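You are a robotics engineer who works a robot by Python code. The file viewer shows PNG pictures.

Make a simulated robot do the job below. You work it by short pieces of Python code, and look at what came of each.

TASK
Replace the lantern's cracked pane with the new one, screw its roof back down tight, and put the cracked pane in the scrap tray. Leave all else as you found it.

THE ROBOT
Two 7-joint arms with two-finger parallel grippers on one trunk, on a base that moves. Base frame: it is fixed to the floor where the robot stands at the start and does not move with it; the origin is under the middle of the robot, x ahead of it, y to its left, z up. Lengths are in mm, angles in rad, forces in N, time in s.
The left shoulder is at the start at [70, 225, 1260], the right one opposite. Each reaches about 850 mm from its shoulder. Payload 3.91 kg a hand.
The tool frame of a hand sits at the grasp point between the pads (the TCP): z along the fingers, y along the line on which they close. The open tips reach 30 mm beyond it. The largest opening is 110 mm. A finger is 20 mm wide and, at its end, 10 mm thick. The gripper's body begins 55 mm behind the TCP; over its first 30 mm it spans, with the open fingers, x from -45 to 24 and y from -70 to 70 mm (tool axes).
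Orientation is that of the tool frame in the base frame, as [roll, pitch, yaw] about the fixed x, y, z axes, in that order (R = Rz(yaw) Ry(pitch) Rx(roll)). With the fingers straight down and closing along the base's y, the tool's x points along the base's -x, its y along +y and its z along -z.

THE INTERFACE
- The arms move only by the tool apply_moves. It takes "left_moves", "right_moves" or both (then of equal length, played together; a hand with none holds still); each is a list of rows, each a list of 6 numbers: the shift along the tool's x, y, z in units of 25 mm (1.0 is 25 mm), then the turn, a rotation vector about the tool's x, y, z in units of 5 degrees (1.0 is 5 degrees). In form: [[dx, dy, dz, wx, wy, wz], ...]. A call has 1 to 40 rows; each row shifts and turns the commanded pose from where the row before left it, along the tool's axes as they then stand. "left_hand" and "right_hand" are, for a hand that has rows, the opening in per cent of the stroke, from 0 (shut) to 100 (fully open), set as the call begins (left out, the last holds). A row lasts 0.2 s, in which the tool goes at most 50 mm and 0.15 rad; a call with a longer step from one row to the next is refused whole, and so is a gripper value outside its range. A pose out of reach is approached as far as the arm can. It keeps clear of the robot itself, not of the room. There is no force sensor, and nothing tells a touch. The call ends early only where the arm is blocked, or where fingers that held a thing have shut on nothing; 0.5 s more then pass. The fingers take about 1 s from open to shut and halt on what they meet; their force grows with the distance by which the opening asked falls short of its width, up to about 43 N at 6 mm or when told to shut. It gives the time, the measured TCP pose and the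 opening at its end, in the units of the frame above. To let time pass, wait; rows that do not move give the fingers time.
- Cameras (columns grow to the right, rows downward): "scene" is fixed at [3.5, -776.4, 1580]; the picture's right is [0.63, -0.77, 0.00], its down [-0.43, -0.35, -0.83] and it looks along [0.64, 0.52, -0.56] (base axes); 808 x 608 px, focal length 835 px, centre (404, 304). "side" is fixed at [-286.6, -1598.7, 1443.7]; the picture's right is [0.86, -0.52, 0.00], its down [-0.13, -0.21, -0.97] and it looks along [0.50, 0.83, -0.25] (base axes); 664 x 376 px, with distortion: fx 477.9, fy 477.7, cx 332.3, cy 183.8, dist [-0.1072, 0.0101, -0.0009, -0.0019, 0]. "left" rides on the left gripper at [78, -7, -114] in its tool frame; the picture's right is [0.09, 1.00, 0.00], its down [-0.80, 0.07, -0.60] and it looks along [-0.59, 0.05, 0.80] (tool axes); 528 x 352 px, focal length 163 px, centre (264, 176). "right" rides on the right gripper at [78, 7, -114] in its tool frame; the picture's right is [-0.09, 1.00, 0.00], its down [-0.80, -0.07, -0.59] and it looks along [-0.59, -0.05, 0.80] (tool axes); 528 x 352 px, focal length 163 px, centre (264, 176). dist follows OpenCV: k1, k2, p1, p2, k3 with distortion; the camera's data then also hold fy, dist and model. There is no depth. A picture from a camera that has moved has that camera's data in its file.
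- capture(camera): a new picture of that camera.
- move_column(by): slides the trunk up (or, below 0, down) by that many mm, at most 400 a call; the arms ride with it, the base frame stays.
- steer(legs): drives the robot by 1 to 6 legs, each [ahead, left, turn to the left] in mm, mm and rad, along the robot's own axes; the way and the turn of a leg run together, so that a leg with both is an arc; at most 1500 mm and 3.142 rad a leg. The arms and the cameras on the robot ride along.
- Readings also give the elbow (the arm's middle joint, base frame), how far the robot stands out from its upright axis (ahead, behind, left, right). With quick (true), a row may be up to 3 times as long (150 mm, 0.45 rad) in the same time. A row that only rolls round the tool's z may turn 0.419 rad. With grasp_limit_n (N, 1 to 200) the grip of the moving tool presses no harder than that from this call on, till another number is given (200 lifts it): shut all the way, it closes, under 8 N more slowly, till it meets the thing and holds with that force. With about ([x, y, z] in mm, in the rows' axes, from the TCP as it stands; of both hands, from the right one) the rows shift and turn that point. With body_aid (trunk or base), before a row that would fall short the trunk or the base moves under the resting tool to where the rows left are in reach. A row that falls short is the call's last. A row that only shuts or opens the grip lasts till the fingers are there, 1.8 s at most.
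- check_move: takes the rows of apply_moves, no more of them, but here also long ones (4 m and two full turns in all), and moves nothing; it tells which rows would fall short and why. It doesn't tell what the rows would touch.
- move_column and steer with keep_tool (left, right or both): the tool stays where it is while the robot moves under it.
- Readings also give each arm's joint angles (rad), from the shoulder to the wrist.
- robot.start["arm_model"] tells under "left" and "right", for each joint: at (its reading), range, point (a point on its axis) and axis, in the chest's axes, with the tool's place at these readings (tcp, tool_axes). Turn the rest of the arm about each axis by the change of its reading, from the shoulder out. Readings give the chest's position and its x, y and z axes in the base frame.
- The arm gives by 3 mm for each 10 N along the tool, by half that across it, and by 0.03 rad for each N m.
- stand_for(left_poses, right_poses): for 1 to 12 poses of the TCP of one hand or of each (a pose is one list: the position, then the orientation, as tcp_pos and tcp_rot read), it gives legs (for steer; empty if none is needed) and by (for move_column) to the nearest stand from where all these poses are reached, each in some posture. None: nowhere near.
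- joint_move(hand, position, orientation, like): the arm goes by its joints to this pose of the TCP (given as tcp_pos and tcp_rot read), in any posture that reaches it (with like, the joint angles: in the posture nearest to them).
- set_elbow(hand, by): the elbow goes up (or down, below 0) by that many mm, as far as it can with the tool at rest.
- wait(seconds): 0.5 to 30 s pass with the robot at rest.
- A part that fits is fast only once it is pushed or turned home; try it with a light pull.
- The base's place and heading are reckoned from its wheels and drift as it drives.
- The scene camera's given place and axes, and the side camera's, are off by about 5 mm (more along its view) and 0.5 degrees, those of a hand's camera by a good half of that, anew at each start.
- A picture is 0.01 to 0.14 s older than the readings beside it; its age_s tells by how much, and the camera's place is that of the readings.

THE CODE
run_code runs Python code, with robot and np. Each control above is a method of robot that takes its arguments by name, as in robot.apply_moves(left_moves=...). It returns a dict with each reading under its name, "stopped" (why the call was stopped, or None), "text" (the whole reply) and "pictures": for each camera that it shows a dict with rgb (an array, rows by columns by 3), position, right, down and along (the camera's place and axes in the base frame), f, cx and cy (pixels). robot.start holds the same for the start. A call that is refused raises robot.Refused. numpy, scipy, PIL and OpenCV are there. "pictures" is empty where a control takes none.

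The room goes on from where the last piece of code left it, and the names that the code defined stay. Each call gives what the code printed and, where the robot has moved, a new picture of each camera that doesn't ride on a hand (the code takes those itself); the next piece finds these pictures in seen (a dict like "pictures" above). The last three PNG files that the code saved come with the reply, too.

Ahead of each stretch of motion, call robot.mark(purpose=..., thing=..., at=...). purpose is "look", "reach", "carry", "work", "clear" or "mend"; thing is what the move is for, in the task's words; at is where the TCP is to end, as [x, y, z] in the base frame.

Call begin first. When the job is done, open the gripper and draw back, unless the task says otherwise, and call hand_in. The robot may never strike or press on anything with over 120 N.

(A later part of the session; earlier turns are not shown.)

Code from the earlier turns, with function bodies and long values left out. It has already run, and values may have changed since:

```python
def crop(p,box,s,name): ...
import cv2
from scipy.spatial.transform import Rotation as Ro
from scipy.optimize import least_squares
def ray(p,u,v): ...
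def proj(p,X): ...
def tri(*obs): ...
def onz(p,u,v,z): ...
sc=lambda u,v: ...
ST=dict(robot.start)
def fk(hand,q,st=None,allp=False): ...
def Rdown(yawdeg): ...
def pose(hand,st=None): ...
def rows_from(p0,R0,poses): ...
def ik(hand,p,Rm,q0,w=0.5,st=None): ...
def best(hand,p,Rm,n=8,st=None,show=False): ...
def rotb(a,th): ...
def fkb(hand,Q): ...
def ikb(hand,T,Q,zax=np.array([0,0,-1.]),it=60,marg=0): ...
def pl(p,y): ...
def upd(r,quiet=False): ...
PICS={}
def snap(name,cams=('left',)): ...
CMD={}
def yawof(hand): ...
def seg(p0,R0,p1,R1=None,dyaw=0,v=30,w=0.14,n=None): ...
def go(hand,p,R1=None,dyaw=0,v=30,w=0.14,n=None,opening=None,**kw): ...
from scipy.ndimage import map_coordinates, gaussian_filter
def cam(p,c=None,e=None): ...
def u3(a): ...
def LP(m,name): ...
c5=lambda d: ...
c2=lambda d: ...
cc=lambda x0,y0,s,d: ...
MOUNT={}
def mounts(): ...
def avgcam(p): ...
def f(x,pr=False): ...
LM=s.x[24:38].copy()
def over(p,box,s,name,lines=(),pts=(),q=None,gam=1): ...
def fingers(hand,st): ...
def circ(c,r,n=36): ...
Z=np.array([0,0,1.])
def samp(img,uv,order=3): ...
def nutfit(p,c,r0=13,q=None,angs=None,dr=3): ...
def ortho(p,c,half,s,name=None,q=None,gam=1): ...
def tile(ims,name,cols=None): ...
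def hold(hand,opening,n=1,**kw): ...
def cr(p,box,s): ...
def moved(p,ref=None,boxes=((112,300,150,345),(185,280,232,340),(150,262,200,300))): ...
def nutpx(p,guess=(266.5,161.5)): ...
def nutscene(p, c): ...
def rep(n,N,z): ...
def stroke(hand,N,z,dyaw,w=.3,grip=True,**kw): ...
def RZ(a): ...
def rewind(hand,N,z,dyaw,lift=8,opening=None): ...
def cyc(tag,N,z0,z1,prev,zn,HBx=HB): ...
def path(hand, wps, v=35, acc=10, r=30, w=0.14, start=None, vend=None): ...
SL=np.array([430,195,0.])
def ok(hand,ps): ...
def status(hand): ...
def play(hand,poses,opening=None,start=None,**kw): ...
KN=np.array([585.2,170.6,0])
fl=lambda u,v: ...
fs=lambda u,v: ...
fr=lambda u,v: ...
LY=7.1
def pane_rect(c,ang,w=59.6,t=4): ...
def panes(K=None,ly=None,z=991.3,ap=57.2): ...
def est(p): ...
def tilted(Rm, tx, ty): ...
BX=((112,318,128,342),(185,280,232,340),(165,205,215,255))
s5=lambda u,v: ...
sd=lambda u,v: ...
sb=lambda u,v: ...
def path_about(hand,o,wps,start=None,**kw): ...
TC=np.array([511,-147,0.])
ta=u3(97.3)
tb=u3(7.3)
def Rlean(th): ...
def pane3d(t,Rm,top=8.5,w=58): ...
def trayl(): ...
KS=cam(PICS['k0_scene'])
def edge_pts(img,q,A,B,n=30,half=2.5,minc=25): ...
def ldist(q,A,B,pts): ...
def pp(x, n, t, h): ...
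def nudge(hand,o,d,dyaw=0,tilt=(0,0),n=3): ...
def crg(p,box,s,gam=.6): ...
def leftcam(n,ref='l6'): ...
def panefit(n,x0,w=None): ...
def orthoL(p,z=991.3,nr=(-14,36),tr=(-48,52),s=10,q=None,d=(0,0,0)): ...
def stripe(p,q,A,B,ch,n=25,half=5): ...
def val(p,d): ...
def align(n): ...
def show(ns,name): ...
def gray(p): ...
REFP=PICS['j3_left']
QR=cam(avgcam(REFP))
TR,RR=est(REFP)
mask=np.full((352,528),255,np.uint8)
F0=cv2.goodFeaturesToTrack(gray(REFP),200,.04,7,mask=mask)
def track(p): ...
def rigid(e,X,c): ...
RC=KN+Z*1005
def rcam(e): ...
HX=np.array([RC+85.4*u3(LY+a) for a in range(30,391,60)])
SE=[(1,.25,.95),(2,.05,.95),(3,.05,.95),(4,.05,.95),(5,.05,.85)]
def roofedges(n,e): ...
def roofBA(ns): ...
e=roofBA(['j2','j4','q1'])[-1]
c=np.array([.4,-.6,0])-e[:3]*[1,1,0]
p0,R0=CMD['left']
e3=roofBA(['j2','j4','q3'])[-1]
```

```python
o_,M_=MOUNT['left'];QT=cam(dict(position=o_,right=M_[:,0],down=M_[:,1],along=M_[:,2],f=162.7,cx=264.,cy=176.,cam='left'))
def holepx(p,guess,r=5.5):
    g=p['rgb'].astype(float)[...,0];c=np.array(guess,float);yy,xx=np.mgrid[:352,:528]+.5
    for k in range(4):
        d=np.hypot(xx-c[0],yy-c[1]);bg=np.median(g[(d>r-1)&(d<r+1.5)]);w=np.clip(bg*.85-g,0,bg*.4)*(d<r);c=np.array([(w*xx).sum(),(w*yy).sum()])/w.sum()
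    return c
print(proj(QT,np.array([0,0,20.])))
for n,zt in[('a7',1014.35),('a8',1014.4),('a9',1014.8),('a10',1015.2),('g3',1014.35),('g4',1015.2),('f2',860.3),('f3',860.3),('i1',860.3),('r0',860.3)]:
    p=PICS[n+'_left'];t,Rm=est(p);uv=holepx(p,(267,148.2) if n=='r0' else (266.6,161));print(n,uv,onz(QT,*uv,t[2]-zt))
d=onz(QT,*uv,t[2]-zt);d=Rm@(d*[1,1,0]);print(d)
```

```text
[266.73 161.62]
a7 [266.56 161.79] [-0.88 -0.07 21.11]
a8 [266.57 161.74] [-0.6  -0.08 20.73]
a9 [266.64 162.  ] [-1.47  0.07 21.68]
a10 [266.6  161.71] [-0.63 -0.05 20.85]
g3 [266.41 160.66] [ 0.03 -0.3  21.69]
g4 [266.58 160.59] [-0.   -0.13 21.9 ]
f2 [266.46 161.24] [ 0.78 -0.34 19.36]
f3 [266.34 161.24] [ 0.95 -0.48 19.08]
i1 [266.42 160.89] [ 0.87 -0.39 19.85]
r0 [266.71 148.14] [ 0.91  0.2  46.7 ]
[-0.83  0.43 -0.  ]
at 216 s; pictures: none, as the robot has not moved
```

```python
p0,R0=CMD['left']
play('left',path('left',[(p0+[-.7,.4,-26.3],)],v=12,acc=7),opening=33);snap('r1',('left',))
hold('left',0,grasp_limit_n=30);snap('r2',('left',))
for n in['r1','r2']:
    p=PICS[n+'_left'];t,Rm=est(p);uv=holepx(p,(266.6,161));print(n,uv,onz(QT,*uv,t[2]-860.3))
assert 22<ST['left_width']<27
NL=np.array([577.0,236.0,0])
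robot.mark(purpose='carry',thing="left nut, to its stud on the roof",at=[577,236,1039])
ps=path('left',[(SL+Z*1010,),([505,216,1082],None,7),(NL+Z*1084,None,22),(NL+Z*1070,)],r=35,acc=10)
if ok('left',ps):
    play('left',ps);snap('r3',('left','scene','side'))
    tile([crg(PICS[n+'_left'],(244,120,289,180),12,.8) for n in['f0','r3']],'a.png')
    tile([cr(PICS[n+'_scene'],(95,165,150,230),10) for n in['f0','r3']],'b.png')
    print(holepx(PICS['r3_left'],(266.6,161)),est(PICS['r3_left'])[0])
```

```text
left t 217.4 p [430.7 194.9 878.3] d [ 1.4 -0.5 -0.4] yaw 165.01 tilt [0.41 1.54] w 32.7 q [ 1.45  0.44 -2.12  1.81 -1.01 -0.25  2.65]
left t 219.3 p [430.9 194.5 878.6] d [ 1.6 -0.9 -0.1] yaw 165.01 tilt [-1.52  2.06] w 24.0 q [ 1.45  0.43 -2.12  1.81 -1.01 -0.24  2.65]
r1 [266.4  159.81] [ 2.58 -0.57 19.01]
r2 [266.72 160.09] [ 2.1  -0.21 19.33]
13 every row is in reach
left t 222.2 p [ 579.3  236.3 1069.6] d [ 2.3  0.3 -0.4] yaw -165.81 tilt [-0.33 -2.76] w 24.0 q [ 1.84  0.49 -1.97  1.59 -1.29  0.23  2.89]
[266.84 159.78] [ 578.84  237.08 1069.99]
at 222 s; pictures: scene, side, a.png, b.png
```

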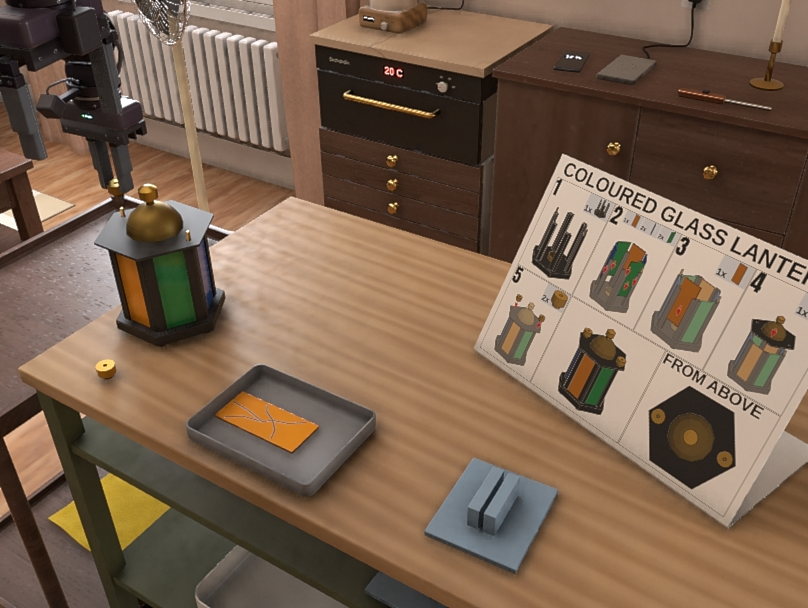

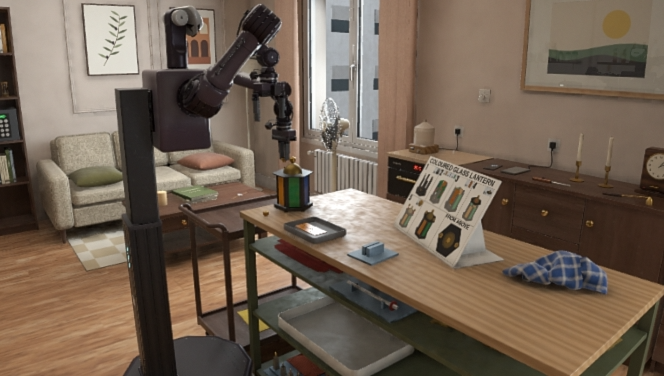

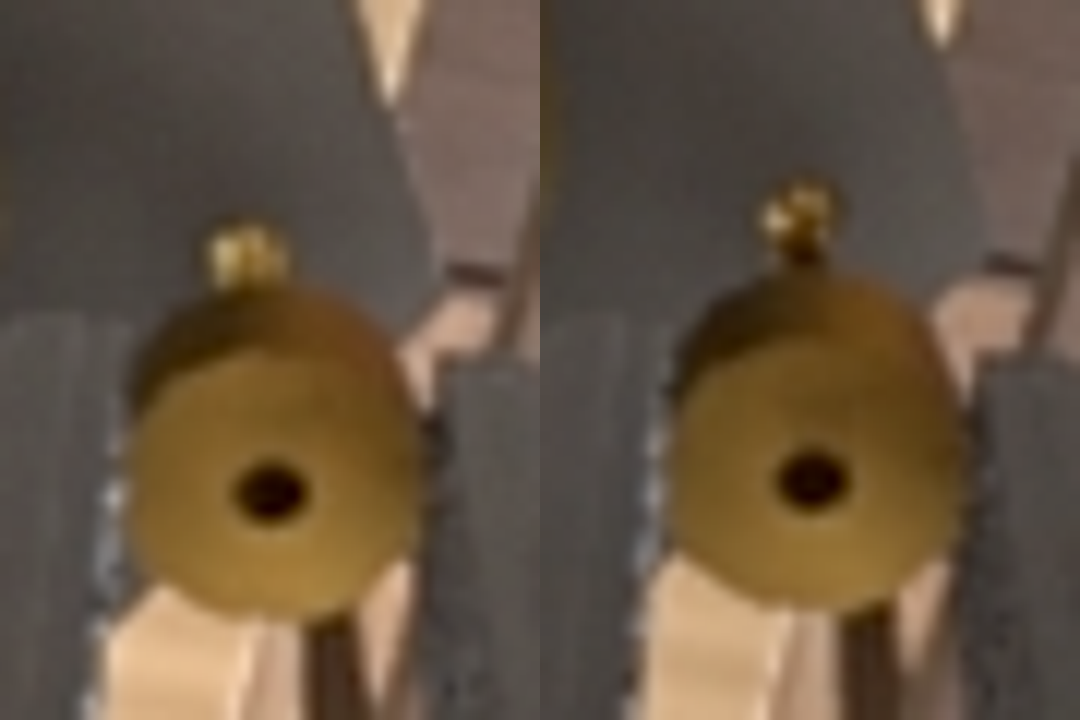

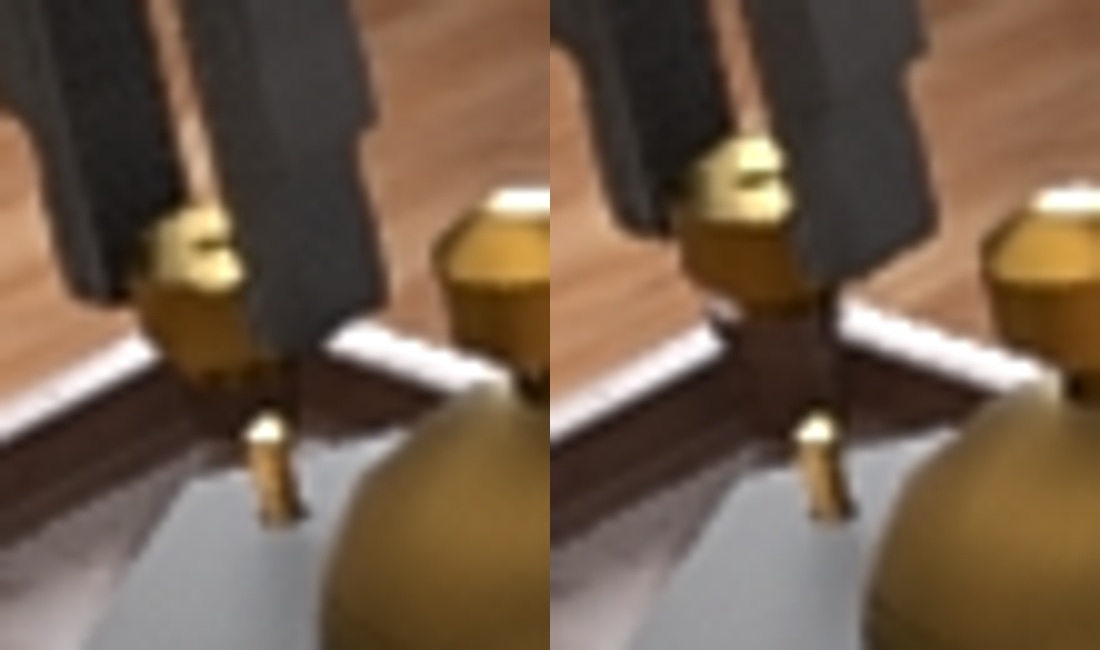

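```python
def rooffit(p,show=None):
    q=cam(avgcam(p));x=np.zeros(6);c0=KN+Z*995;img=p['rgb'];w=p['st']['left_width']
    def Hx(y,dz=0): return rigid(y,HX-Z*(10+dz),c0)
    # which edges show their side face (then the outline is the lower edge)
    low=[(q['position']-(HX[i]+HX[i+1])/2)@u3(LY+60+60*i)>0 for i in range(6)]
    for half in(3.5,2,1.5):
        E=[]
        for i in range(6):
            H=Hx(x,3*low[i]);e=edge_pts(img,q,H[i]+(H[i+1]-H[i])*.04,H[i]+(H[i+1]-H[i])*.96,70,half,14)
            if len(e):
                d=np.diff(proj(q,H[i:i+2]),axis=0)[0];d/=np.linalg.norm(d);nn=np.array([-d[1],d[0]])
                a,b=samp(img,e+2*nn),samp(img,e-2*nn);br=np.maximum(a[:,0]-a[:,2],b[:,0]-b[:,2])
                k=(e[:,1]>3)&(e[:,1]<192)&~((e[:,1]>142)&(np.abs(e[:,0]-267)<w/2+14+(e[:,1]-142)*.36))&(br>20);e=e[k]
            E.append(e)
        f=lambda y:np.concatenate([ldist(q,*Hx(y,3*low[i])[i:i+2],e)/.15/3 for i,e in enumerate(E) if len(e)]+[y[2:]/[1,2,2,10]])
        s=least_squares(f,x,loss='cauchy',f_scale=.5);x=s.x
    return x,[len(e) for e in E],s.fun[:-4].std()*.45,q
def inroof(x,X): c0=KN+Z*995;return (X-c0-x[:3])@Ro.from_rotvec(x[3:]/1000).as_matrix()+c0
def nutloc(n,tz=None,zt=None):
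    p=PICS[n+'_left'];x,ne,rm,q=rooffit(p);t,Rm=est(p);uv=holepx(p,(266.6,160.7))
    if tz is None: tz=t[2]-x[2]-zt
    a=onz(QT,*uv,tz);top=inroof(x,t+Rm@a);bot=inroof(x,t+Rm@(a+[0,0,19.4]))
    print(n,x,ne,'%.2f'%rm,'tool',a,'top',top,'bottom',bot);return bot
for n,z in[('a8',1014.4),('a9',1014.8),('a10',1015.2),('b1',1016.1),('c1',1017),('d1',1017.9),('g3',1014.4),('g4',1015.25),('h4',1018.05)]: nutloc(n,zt=z)
nutloc('f0',19.2);nutloc('i0',20);nutloc('r3',19.2)
def brightpx(p,guess,r=3.2):
    g=p['rgb'].astype(float)[...,0];c=np.array(guess,float);yy,xx=np.mgrid[:352,:528]+.5
    for k in range(4):
        d=np.hypot(xx-c[0],yy-c[1]);w=np.clip(g-.72*g[d<r].max(),0,None)*(d<r);c=np.array([(w*xx).sum(),(w*yy).sum()])/w.sum()
    return c
for n in['j1','j2','q3']:
    p=PICS[n+'_left'];x,ne,rm,q=rooffit(p);uv=brightpx(p,(323.8,133.3));print(n,x,uv,inroof(x,onz(q,*uv,1009.5+x[2])))
tile([cr(PICS[n+'_left'],b,16) for b in[(205,137,225,157),(311,119,331,139)] for n in['j1','j2','q3']],'a.png',3)
```

```text
a8 [ 1.33  0.87  1.39 -0.24  0.43 26.75] [32, 39, 57, 0, 36, 70] 0.18 tool [ 0.25 -0.18 19.34] top [ 576.89  235.2  1014.41] bottom [576.91 235.28 995.01]
a9 [ 1.01  1.22  2.61 -0.09  0.03 22.04] [6, 0, 0, 0, 36, 70] 0.08 tool [ 0.13 -0.11 19.07] top [ 577.54  235.18 1014.8 ] bottom [577.48 235.11 995.41]
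a10 [-0.48  0.2   1.39  0.25 -0.72  3.91] [0, 48, 47, 68, 56, 29] 0.32 tool [ 0.21 -0.15 19.45] top [ 576.87  235.89 1015.19] bottom [576.83 235.84 995.79]
b1 [  0.58  -0.25   0.24  -0.43 -10.34  20.12] [0, 43, 68, 68, 55, 31] 0.27 tool [ 0.35 -0.16 20.56] top [ 577.74  236.16 1016.21] bottom [577.54 236.12 996.82]
c1 [-0.69 -0.29  1.72  0.07 -5.14 19.39] [0, 42, 56, 68, 52, 30] 0.29 tool [ 0.18 -0.11 19.55] top [ 577.35  236.07 1017.04] bottom [577.29 236.08 997.64]
d1 [-0.22  0.34  0.92 -0.51 -8.49 22.98] [0, 45, 60, 68, 56, 41] 0.28 tool [ 1.26 -0.15 20.22] top [ 577.65  236.17 1018.01] bottom [577.5  236.1  998.61]
g3 [-0.54 -0.07  1.79  0.11  0.01  9.2 ] [0, 19, 70, 33, 0, 0] 0.19 tool [ 1.14 -0.42 19.85] top [ 592.77  105.3  1014.41] bottom [592.81 105.23 995.01]
g4 [-0.98 -0.12  1.04 -0.04 -0.09 13.99] [17, 70, 41, 28, 0, 0] 0.26 tool [ 0.65 -0.2  20.8 ] top [ 592.95  105.08 1015.24] bottom [593.03 105.09 995.84]
h4 [-1.57  0.95  1.49  0.06  0.08 14.06] [30, 70, 42, 31, 0, 0] 0.29 tool [-0.56 -0.31 23.04] top [ 593.77  103.87 1018.05] bottom [593.72 103.92 998.65]
f0 [ -0.71   0.57   1.9    1.37 -11.88  14.21] [0, 55, 60, 69, 51, 55] 0.32 tool [ 1.11 -0.18 19.2 ] top [ 576.77  236.96 1040.76] bottom [ 576.52  236.95 1021.36]
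i0 [-1.22  0.88  1.03 -0.01 -0.29  1.67] [54, 70, 32, 33, 0, 50] 0.18 tool [ 0.77 -0.2  20.  ] top [ 593.65  105.89 1039.73] bottom [ 593.57  105.91 1020.33]
r3 [-0.01  1.31  1.12 -3.41  0.07 -1.59] [0, 68, 70, 70, 70, 56] 0.38 tool [ 2.53 -0.15 19.2 ] top [ 576.34  234.75 1049.89] bottom [ 576.34  234.76 1030.49]
j1 [-0.43  1.64  1.42  2.65  0.44  3.02] [323.99 133.47] [ 577.03  234.66 1009.33]
j2 [-0.19 -0.21  1.8   0.03  3.72  0.11] [324.21 133.25] [ 576.93  235.27 1009.47]
q3 [ 0.27  1.1   1.67  0.9   2.92 -2.5 ] [323.59 133.22] [ 576.65  234.49 1009.42]
at 222 s; pictures: a.png
```

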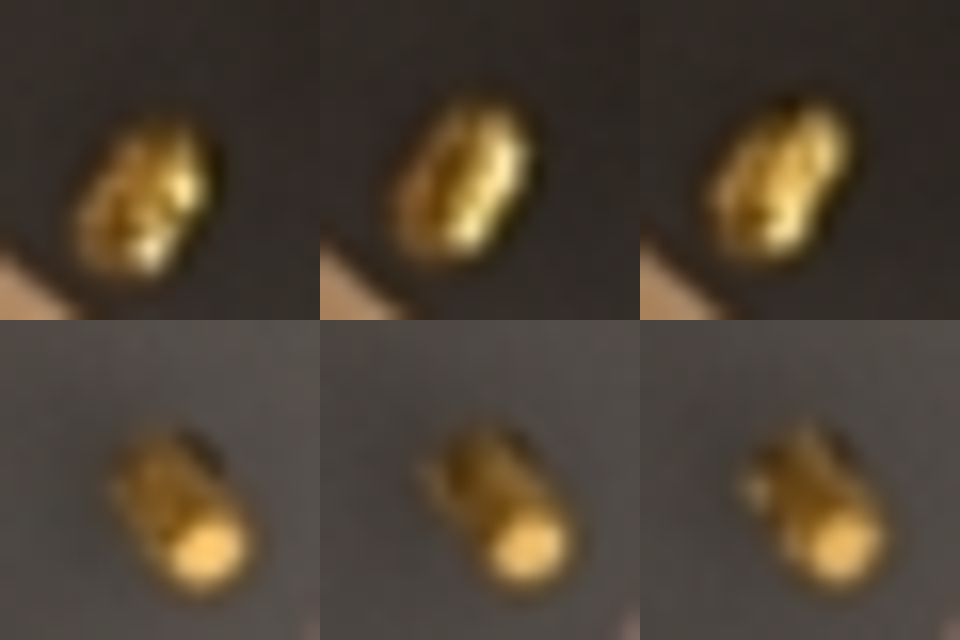

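```python
print('stud tip in tool',onz(QT,266.1,141.0,59.4))
STL=np.array([576.7,234.7,0])
p0,R0=CMD['left']
play('left',path('left',[(p0+[.2,0,-18.3],)],v=8,acc=4));snap('r4',('left','scene'))
b=nutloc('r4',19.2);c=(STL-b)*[1,1,0];print(c)
tile([crg(PICS[n+'_left'],(224,100,309,180),7,.8) for n in['e1','r4']],'a.png')
t,Rm=est(PICS['r4_left'])
tip=onz(KS,95+26.5,165+42.8,1009.5);print(tip)
tile([over(PICS[n+'_scene'],(95,165,150,230),9,None,[[tip-Z*15,tip+Z*50]]) for n in['r3','r4','e1']],'b.png')
```

```text
stud tip in tool [ 3.47 -0.6  59.4 ]
left t 223.4 p [ 577.7  235.2 1050.8] d [ 0.5 -0.8 -0.9] yaw -165.93 tilt [ 1.6  -2.27] w 24.0 q [ 1.8   0.48 -1.98  1.57 -1.26  0.2   2.89]
r4 [-1.07  1.27  2.14 -0.92 15.5  -8.38] [0, 68, 35, 70, 70, 55] 0.26 tool [ 2.46 -0.13 19.2 ] top [ 575.3   233.88 1029.99] bottom [ 575.61  233.85 1010.59]
[ 1.09  0.85 -0.  ]
[ 577.04  236.7  1009.5 ]
at 223 s; pictures: scene, side, a.png, b.png
```

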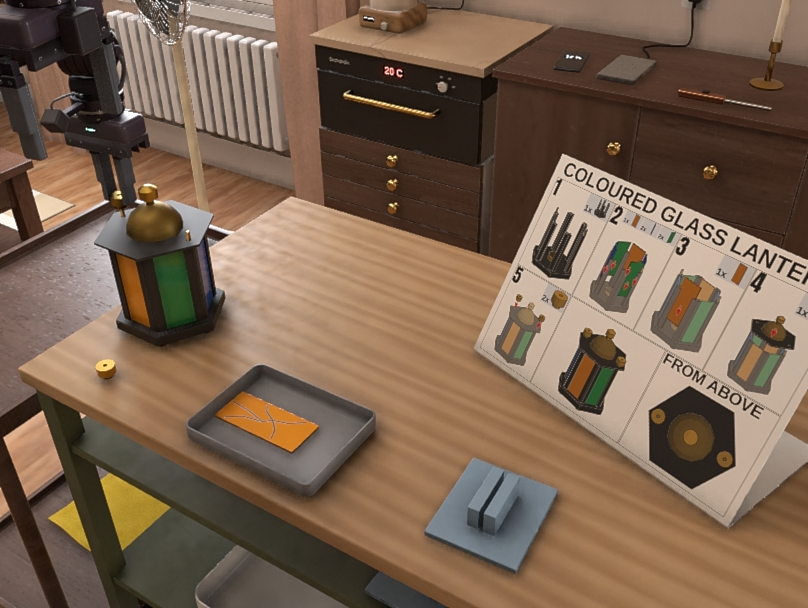

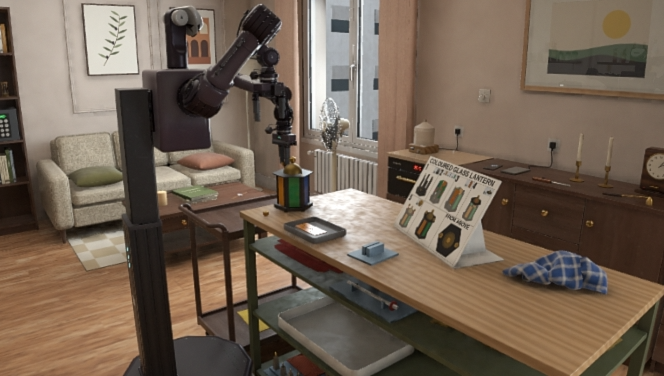

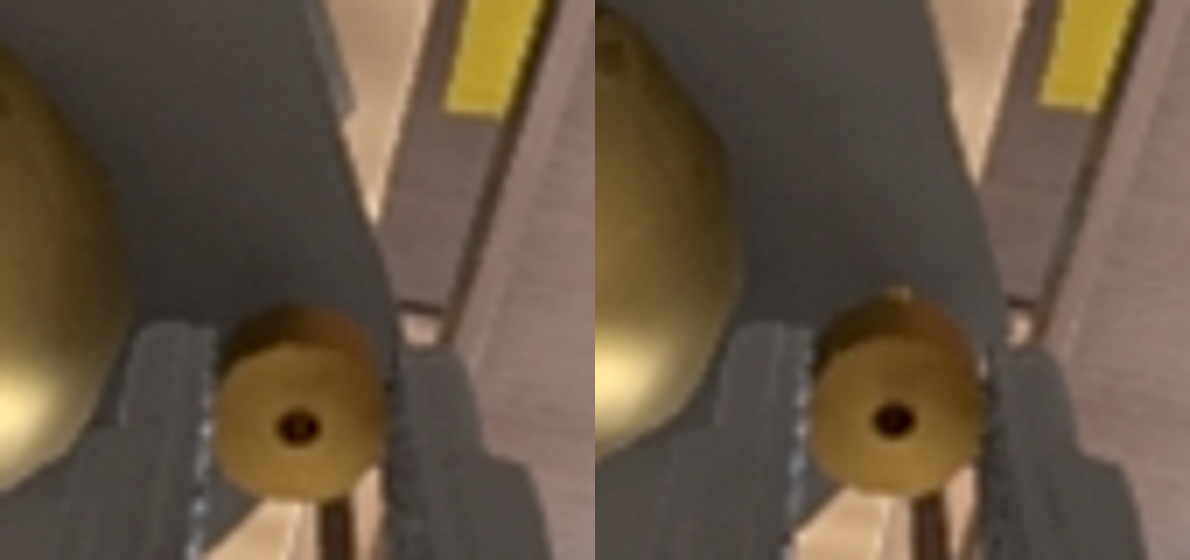

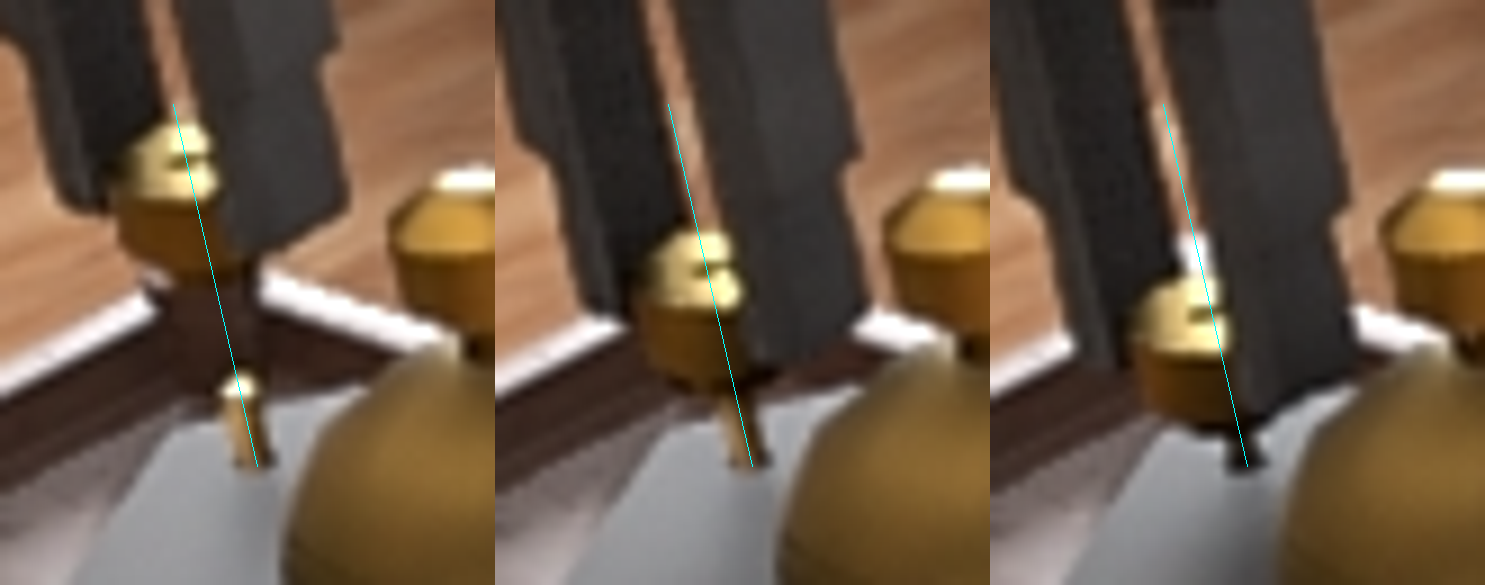

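```python
p0,R0=CMD['left'];c=np.array([.55,.95,0])
play('left',[(p0+c-Z*d,R0) for d in[0,.8,2,3.5,5.5,8,10.3,12,13]]);snap('r5',('left','scene'))
b=nutloc('r5',19.2);print(est(PICS['r4_left'])[0],est(PICS['r5_left'])[0],moved(PICS['r5_scene'],PICS['r4_scene'],BX[:2]))
tile([crg(PICS[n+'_left'],(224,100,309,180),7,.8) for n in['d1','r5']],'a.png')
tile([over(PICS[n+'_scene'],(95,165,150,230),9,None,[[tip-Z*15,tip+Z*50]]) for n in['r4','r5','d1']],'b.png')
```

```text
left t 225.5 p [ 579.2  236.3 1040.4] d [ 1.45 -0.65  1.7 ] yaw -165.93 tilt [-0.82 -4.94] w 24.0 q [ 1.78  0.48 -1.99  1.56 -1.25  0.19  2.88]
r5 [-0.78  0.48  2.02 -1.72 -4.38 -1.31] [0, 56, 53, 70, 69, 49] 0.43 tool [ 2.74 -0.16 19.2 ] top [ 575.91  234.84 1019.42] bottom [ 575.8   234.78 1000.02]
[ 577.64  236.03 1051.41] [ 577.75  236.28 1040.48] [-0.07 -0.12 -0.09  0.03]
at 226 s; pictures: scene, side, a.png, b.png
```

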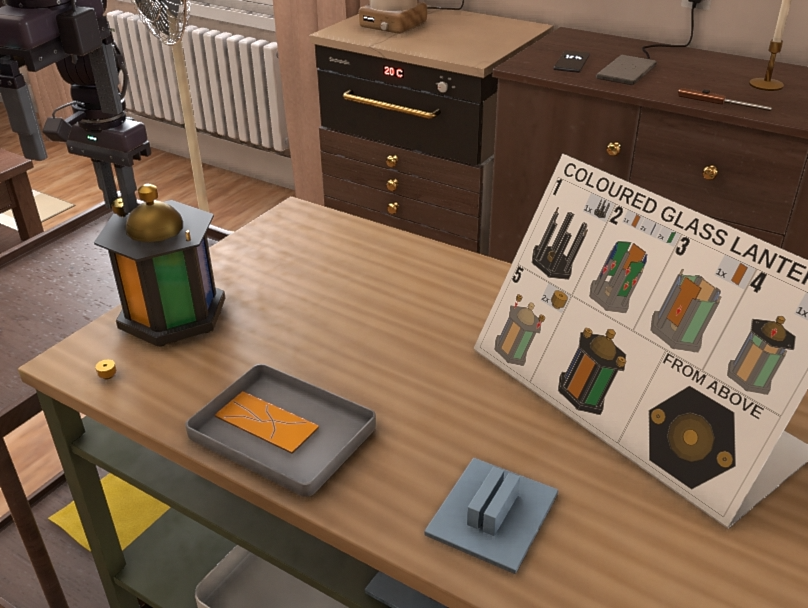

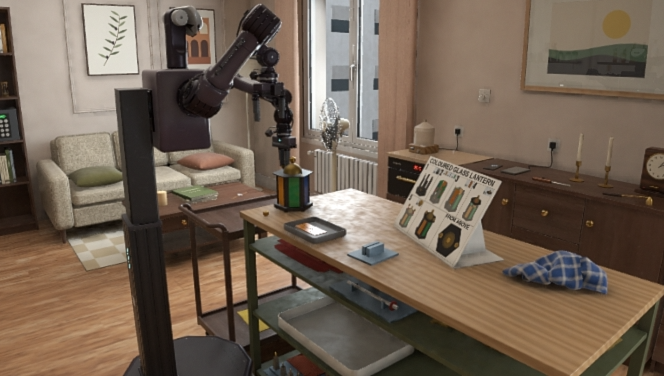

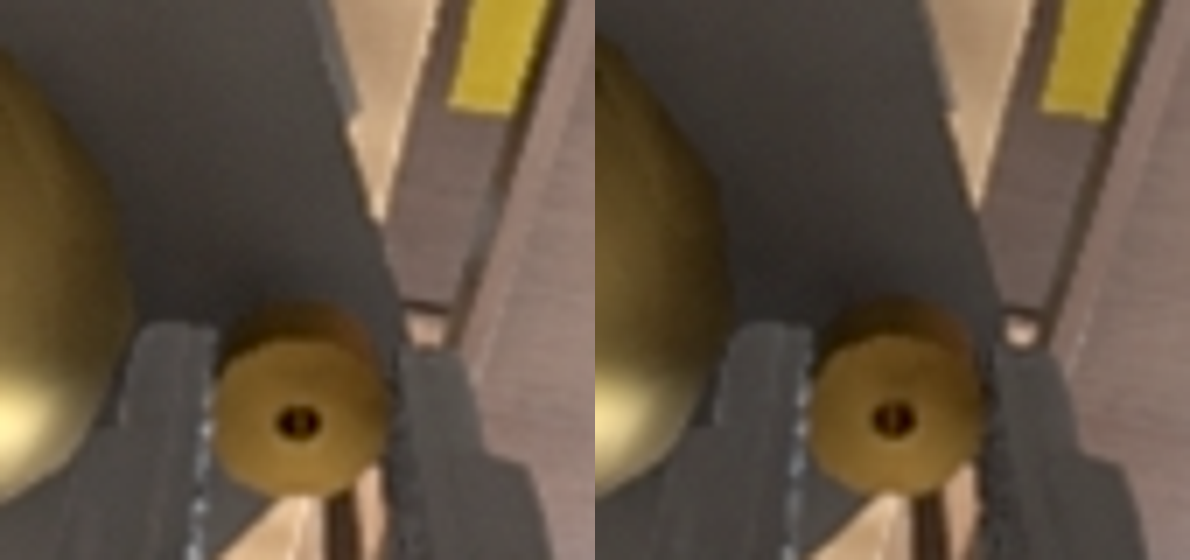

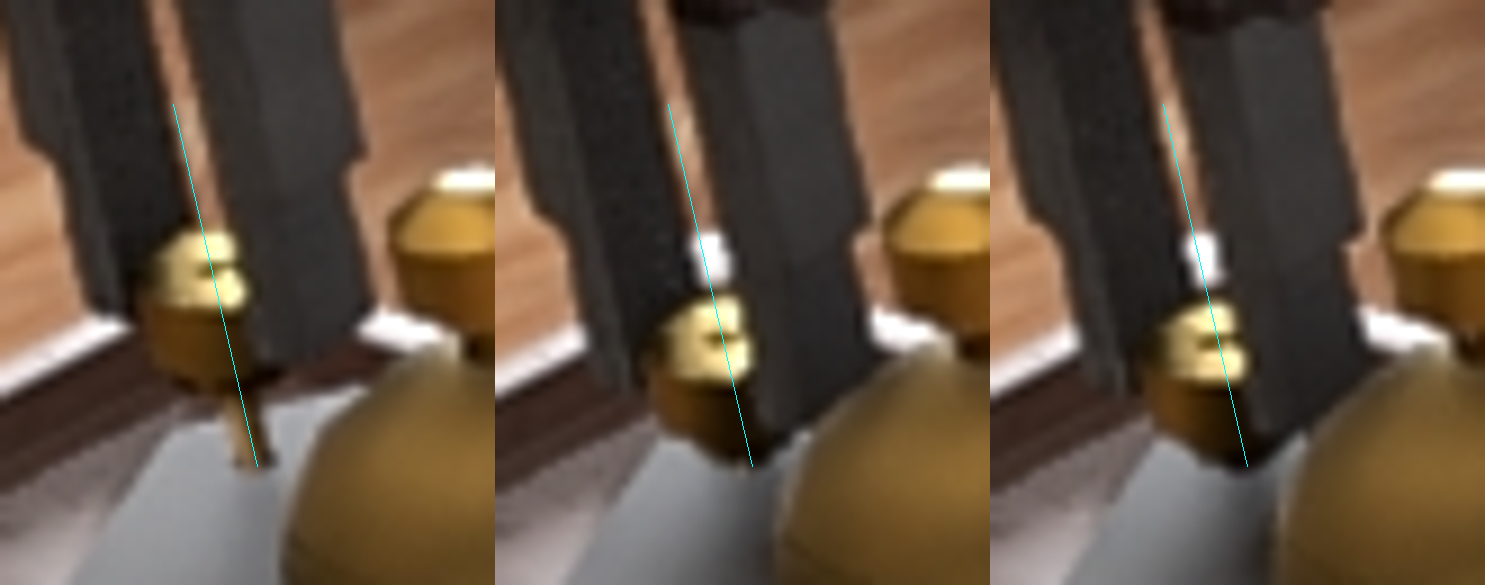

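```python
robot.mark(purpose='work',thing="screw the left nut down on the roof",at=[577,236,1035])
def phase(n,N,z,r0=13):
    p=PICS[n+'_left'];q=cam(avgcam(p));uv=holepx(p,(266.3,160.8));c=onz(q,*uv,z)
    img=p['rgb'].astype(float);A=np.arange(0,360,2.);rs=np.arange(10.5,15.6,.05)
    X=np.array([[c+r*u3(a) for r in rs] for a in A]);v=samp(img,proj(q,X.reshape(-1,3)).reshape(len(A),len(rs),2))
    g=np.linalg.norm(np.gradient(v,axis=1),axis=2);w=np.clip(g-.5*g.max(1,keepdims=True),0,None);rr=(w*rs).sum(1)/w.sum(1);a=np.radians(A)
    from scipy.ndimage import uniform_filter1d
    res=np.clip(rr-uniform_filter1d(rr,15,mode='wrap'),-.25,.25);wt=np.minimum(g.max(1),np.median(g.max(1)));h=(wt*res*np.exp(12j*a)).sum()/wt.sum()*2
    return round(float(abs(h)),3),round(float(np.degrees(np.angle(h))/12%30),1)
for n in['a5','a6','a7','a8','a9','a10','b0','b1','c0','c1']: print(n,phase(n,NL,1015),end=' ')
print()
def turn_about(hand,o,dyaw,dz,w=.145):
    p0,R0=CMD[hand];o=np.array(o,float);c=p0+R0@o
    return play(hand,[(p-Rm@o,Rm) for p,Rm in seg(c,R0,c+Z*dz,None,dyaw,w=w)])
def rep2(n,N,z,ref='r4'): print(n,'phase',phase(n,N,z),'hole',holepx(PICS[n+'_left'],(266.3,160.8)),'tcp',est(PICS[n+'_left'])[0],'lantern',moved(PICS[n+'_scene'],PICS[ref+'_scene'],BX[:2]))
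rep2('r5',NL,1019)
turn_about('left',[1.9,-.1,0],-165,-.9);snap('r6',('left','scene'));rep2('r6',NL,1019)
if np.abs(moved(PICS['r6_scene'],PICS['r4_scene'],BX[:2])).max()<1:
    turn_about('left',[1.9,-.1,0],-172.5,-.5);snap('r7',('left','scene'));rep2('r7',NL,1018)
    tile([over(PICS[n+'_scene'],(100,185,145,230),8,None,[],[tip+Z*5]) for n in['a9','r6','d0','e0','r7']],'b.png',3)
```

```text
a5 (0.118, 9.2) a6 (0.111, 7.9) a7 (0.152, 8.9) a8 (0.136, 22.0) a9 (0.099, 16.2) a10 (0.034, 14.6) b0 (0.154, 21.2) b1 (0.101, 13.1) c0 (0.125, 14.7) c1 (0.095, 9.4) 
r5 phase (0.008, 19.5) hole [266.85 159.59] tcp [ 577.75  236.28 1040.48] lantern [-0.07 -0.12 -0.09  0.03]
left t 229.9 p [ 575.5  235.6 1038.2] d [1.18 0.22 0.4 ] yaw 28.82 tilt [0.59 1.  ] w 24.0 q [ 1.94  0.41 -2.23  1.62 -1.05  0.31  0.11]
r6 phase (0.031, 14.9) hole [266.88 159.92] tcp [ 575.51  235.98 1039.02] lantern [-0.07 -0.08 -0.09  0.03]
left t 234.4 p [ 578.   236.6 1038.2] d [ 0.6 -1.   0.9] yaw -143.30 tilt [-2.05 -2.27] w 24.0 q [ 1.98  0.38 -2.3   1.62 -0.98  0.35 -2.87]
r7 phase (0.077, 18.3) hole [266.54 159.89] tcp [ 578.2   237.32 1038.8 ] lantern [-0.08 -0.08 -0.08  0.03]
at 234 s; pictures: scene, side, b.png
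```

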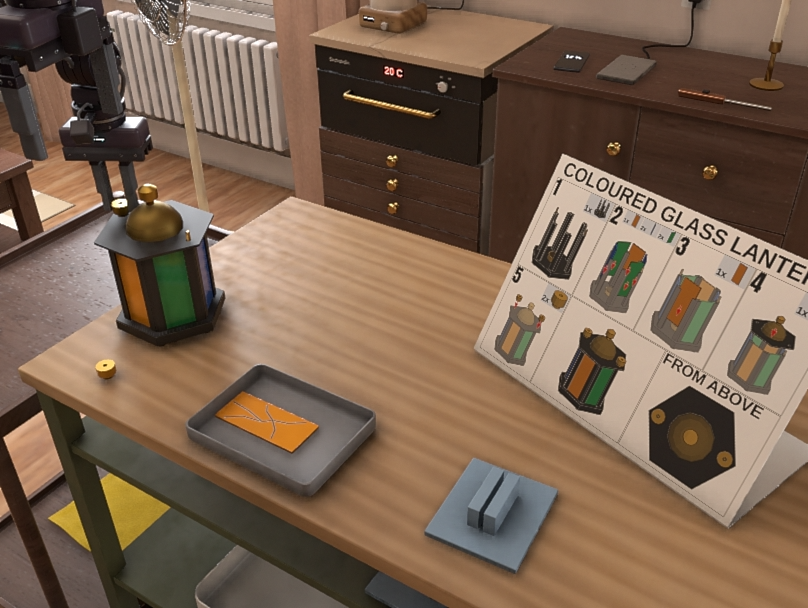

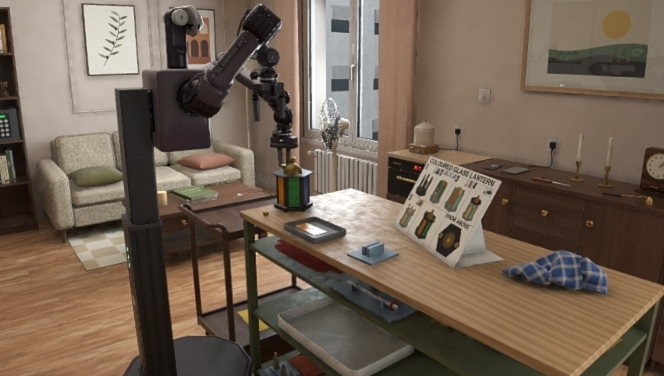

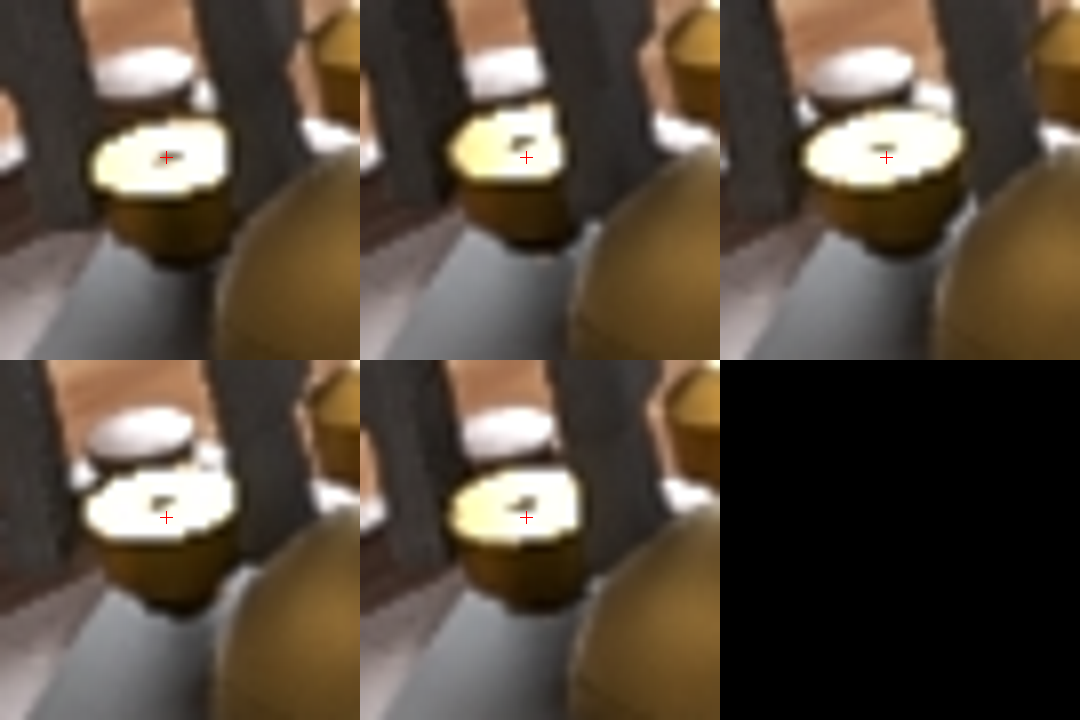

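```python
p0,R0=CMD['left']
play('left',[(p0+Z*d,R0) for d in[1.8,3.4]]);snap('r8',('left','scene'));rep2('r8',NL,1018)
NB=((111,200,126,216),)
print('nut shift px',moved(PICS['r8_scene'],PICS['r7_scene'],NB))
tile([over(PICS[n+'_scene'],(100,185,145,230),10,None,[],[tip+Z*5]) for n in['r7','r8']],'b.png')
```

```text
left t 234.9 p [ 578.1  236.6 1038.2] d [ 0.7 -1.  -2.5] yaw -143.35 tilt [-4.96 -1.71] w 24.0 q [ 1.98  0.38 -2.3   1.62 -0.98  0.35 -2.87]
r8 phase (0.072, 20.0) hole [266.55 159.89] tcp [ 577.5   237.71 1038.8 ] lantern [-0.08 -0.08 -0.09  0.01]
nut shift px [ 0.08 -0.  ]
at 235 s; pictures: scene, side, b.png
```

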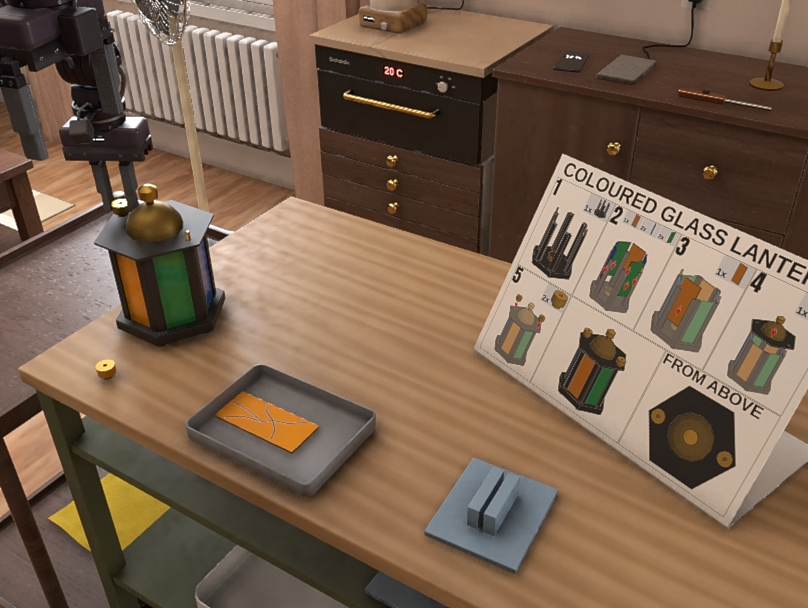

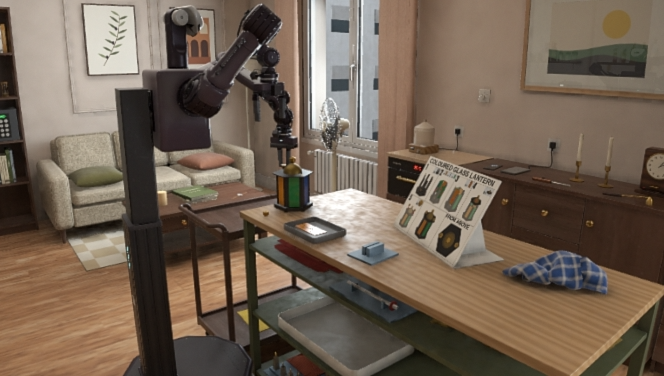

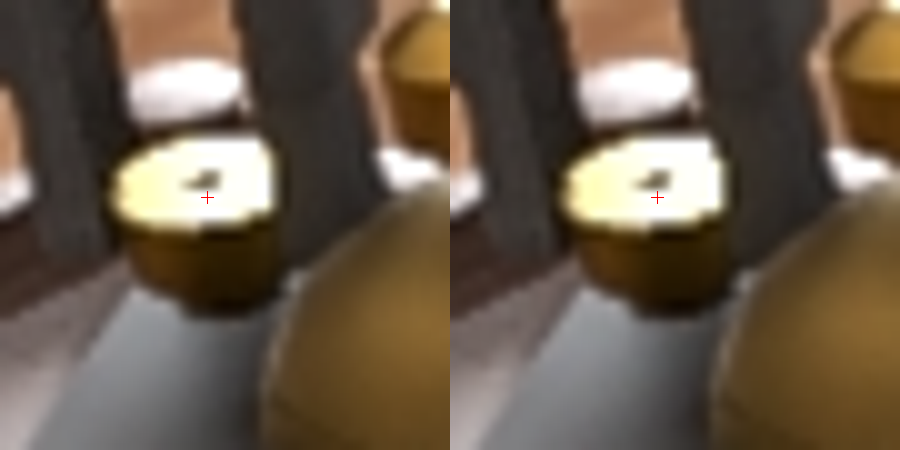

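```python
CMD['left']=(CMD['left'][0]+[.8,-.3,0],CMD['left'][1])
NL=np.array([576.8,236.0,0])
def lag(n):
    t,Rm=est(PICS[n+'_left']);return round(float(np.degrees(Ro.from_matrix(Rm@CMD['left'][1].T).as_rotvec()[2])),2)
for i,z in[(2,1037.0),(3,1036.2)]:
    hold('left',31);rewind('left',NL,z,337.5);snap('s%da'%i,('left','scene'));rep2('s%da'%i,NL,z-20)
    hold('left',0,grasp_limit_n=16);stroke('left',NL,z-1,-337.5,grip=False);snap('s%db'%i,('left','scene'));rep2('s%db'%i,NL,z-21);print('lag',lag('s%db'%i))
    assert np.abs(moved(PICS['s%db_scene'%i],PICS['r4_scene'],BX[:2])).max()<1
tile([over(PICS[n+'_scene'],(100,185,145,230),8,None,[],[tip+Z*5]) for n in['r7','s2b','s3b','d0','c0','b0']],'b.png',3)
```

```text
left t 236.1 p [ 580.1  236.6 1042.4] d [ 1.9 -0.7  1.7] yaw -143.35 tilt [0.65 2.47] w 30.8 q [ 1.99  0.38 -2.3   1.62 -0.99  0.35 -2.86]
left t 240.1 p [ 577.6  235.9 1039. ] d [ 0.8 -0.1  2. ] yaw -165.58 tilt [-3.3  0.8] w 30.8 q [ 1.75  0.49 -1.94  1.56 -1.29  0.16  2.88]
s2a phase (0.101, 20.3) hole [266.65 160.78] tcp [ 577.11  236.17 1039.53] lantern [-0.1  -0.09 -0.09  0.01]
left t 241.4 p [ 577.8  235.5 1039.5] d [ 1.  -0.5  2.5] yaw -165.58 tilt [-5.24  0.3 ] w 25.7 q [ 1.75  0.49 -1.94  1.55 -1.29  0.16  2.88]
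left t 246.1 p [ 577.   236.3 1037.3] d [0.2 0.3 1.3] yaw -143.30 tilt [2.05 2.27] w 24.5 q [ 1.99  0.37 -2.31  1.63 -0.97  0.35 -2.85]
s2b phase (0.096, 24.9) hole [266.43 160.94] tcp [ 576.76  236.73 1037.68] lantern [-0.07 -0.11 -0.07  0.03]
lag 0.18
left t 246.6 p [ 576.7  236.3 1037.5] d [-0.1  0.3  1.5] yaw -143.41 tilt [ 0.35 -0.48] w 31.5 q [ 1.99  0.37 -2.31  1.63 -0.97  0.35 -2.85]
left t 250.7 p [ 577.3  235.1 1038.1] d [ 0.5 -0.9  1.9] yaw -165.64 tilt [-2.83  2.98] w 31.5 q [ 1.74  0.49 -1.93  1.55 -1.29  0.15  2.88]
s3a phase (0.112, 26.2) hole [266.81 160.06] tcp [ 576.83  236.33 1038.71] lantern [-0.08 -0.12 -0.07  0.03]
left t 252.0 p [ 577.2  235.3 1038.1] d [ 0.4 -0.7  1.9] yaw -165.53 tilt [-1.04 -3.98] w 25.1 q [ 1.74  0.5  -1.93  1.56 -1.29  0.15  2.88]
left t 256.7 p [ 577.4  235.5 1038.2] d [ 0.6 -0.5  3. ] yaw -143.24 tilt [ 0.95 -1.28] w 24.4 q [ 1.98  0.38 -2.3   1.62 -0.98  0.34 -2.86]
s3b phase (0.132, 1.7) hole [266.39 160.91] tcp [ 576.35  236.4  1038.48] lantern [-0.07 -0.09 -0.08  0.06]
lag 0.25
at 257 s; pictures: scene, side, b.png
```

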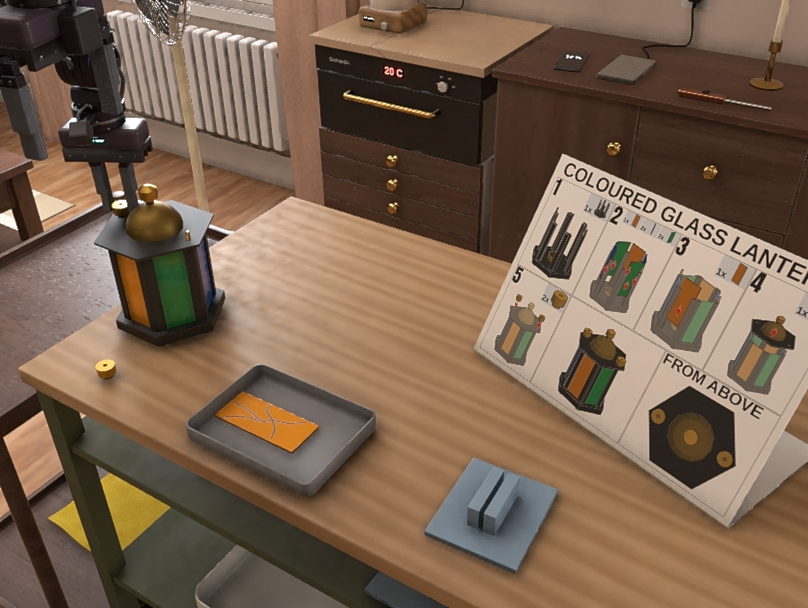

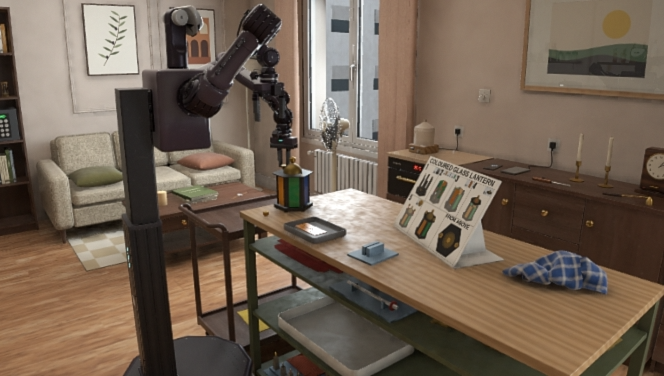

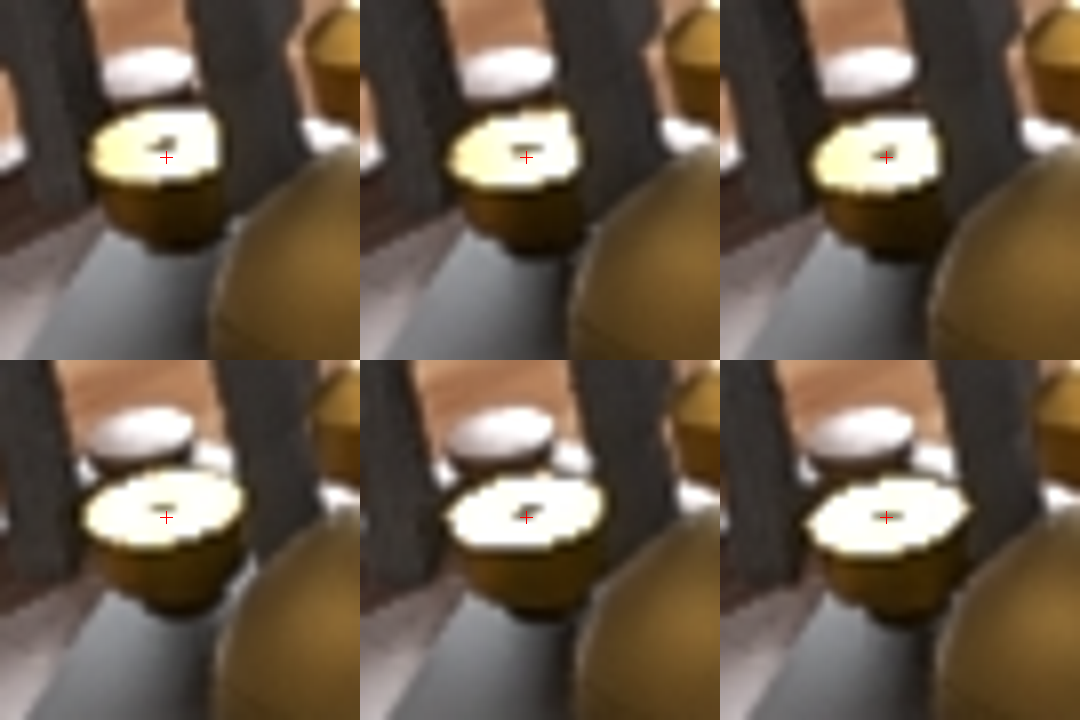

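```python
CMD['left']=(CMD['left'][0]+[.2,0,2.0],CMD['left'][1])
hold('left',31);rewind('left',NL,1036.3,324);snap('s4a',('left','scene'));rep2('s4a',NL,1016)
hold('left',0,grasp_limit_n=12);stroke('left',NL,1035.3,-324,grip=False);snap('s4b',('left','scene'));rep2('s4b',NL,1015);print('lag',lag('s4b'))
assert np.abs(moved(PICS['s4b_scene'],PICS['r4_scene'],BX[:2])).max()<1
ph=phase('s4b',NL,1015)[1]
if abs(ph-7.7)<3 and lag('s4b')<.55:
    hold('left',31);rewind('left',NL,1035.5,216);snap('s5a',('left','scene'));rep2('s5a',NL,1015);print('lag',lag('s5a'))
    hold('left',0);stroke('left',NL,1035.1,-100,grip=False,w=.2);snap('s5b',('left','scene'));rep2('s5b',NL,1015);print('lag',lag('s5b'))
    tile([cr(PICS[n+'_left'],(241,135,291,185),8) for n in['s4b','s5a','s5b']],'a.png')
tile([over(PICS[n+'_scene'],(100,185,145,230),8,None,[],[tip+Z*5]) for n in['s3b','s4b','a6']],'b.png',3)
```

```text
left t 257.4 p [ 577.3  235.3 1038.6] d [ 0.3 -0.7  1.4] yaw -143.24 tilt [ 0.95 -1.28] w 31.3 q [ 1.98  0.38 -2.3   1.62 -0.98  0.35 -2.86]
left t 261.2 p [ 577.   235.8 1038.1] d [ 0.2 -0.2  1.8] yaw -179.11 tilt [-4.02  1.53] w 31.3 q [ 1.77  0.48 -1.97  1.56 -1.26  0.18  2.65]
s4a phase (0.098, 22.4) hole [266.19 161.19] tcp [ 576.45  236.23 1038.27] lantern [-0.07 -0.09 -0.09  0.04]
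left t 262.4 p [ 576.7  234.8 1038.5] d [-0.1 -1.2  2.2] yaw -179.16 tilt [-3.96 -2.65] w 24.4 q [ 1.77  0.49 -1.97  1.57 -1.26  0.18  2.65]
left t 266.8 p [ 576.9  236.2 1036.4] d [0.1 0.2 1.1] yaw -143.24 tilt [-4.65 -5.47] w 24.4 q [ 1.99  0.37 -2.32  1.62 -0.96  0.36 -2.85]
s4b phase (0.088, 5.8) hole [266.33 161.4 ] tcp [ 576.14  236.46 1037.13] lantern [-0.09 -0.09 -0.08  0.04]
lag 0.27
left t 267.6 p [ 576.8  236.8 1036.2] d [0.  0.8 0.9] yaw -143.30 tilt [-1.25 -1.67] w 31.4 q [ 1.99  0.37 -2.32  1.63 -0.96  0.36 -2.85]
left t 270.3 p [ 576.3  236.3 1036.4] d [-0.5  0.3  0.9] yaw 73.05 tilt [-3.94 -4.03] w 31.4 q [ 1.76  0.49 -1.97  1.57 -1.26  0.17  0.77]
s5a phase (0.139, 6.9) hole [267.46 161.6 ] tcp [ 576.17  235.92 1036.3 ] lantern [-0.07 -0.1  -0.08  0.04]
lag 0.55
left t 271.6 p [ 577.6  236.3 1034.5] d [ 0.8  0.3 -1. ] yaw 72.88 tilt [1.45 2.69] w 24.7 q [ 1.76  0.48 -1.97  1.57 -1.26  0.16  0.77]
left t 274.6 p [ 577.8  235.9 1034.3] d [ 1.  -0.1 -0.8] yaw -27.10 tilt [-2.94  0.84] w 24.7 q [ 1.93  0.41 -2.21  1.61 -1.06  0.3  -0.87]
s5b phase (0.1, 26.4) hole [266.45 161.5 ] tcp [ 577.18  236.18 1034.83] lantern [-0.08 -0.12 -0.09  0.05]
lag 0.43
at 275 s; pictures: scene, side, a.png, b.png
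```

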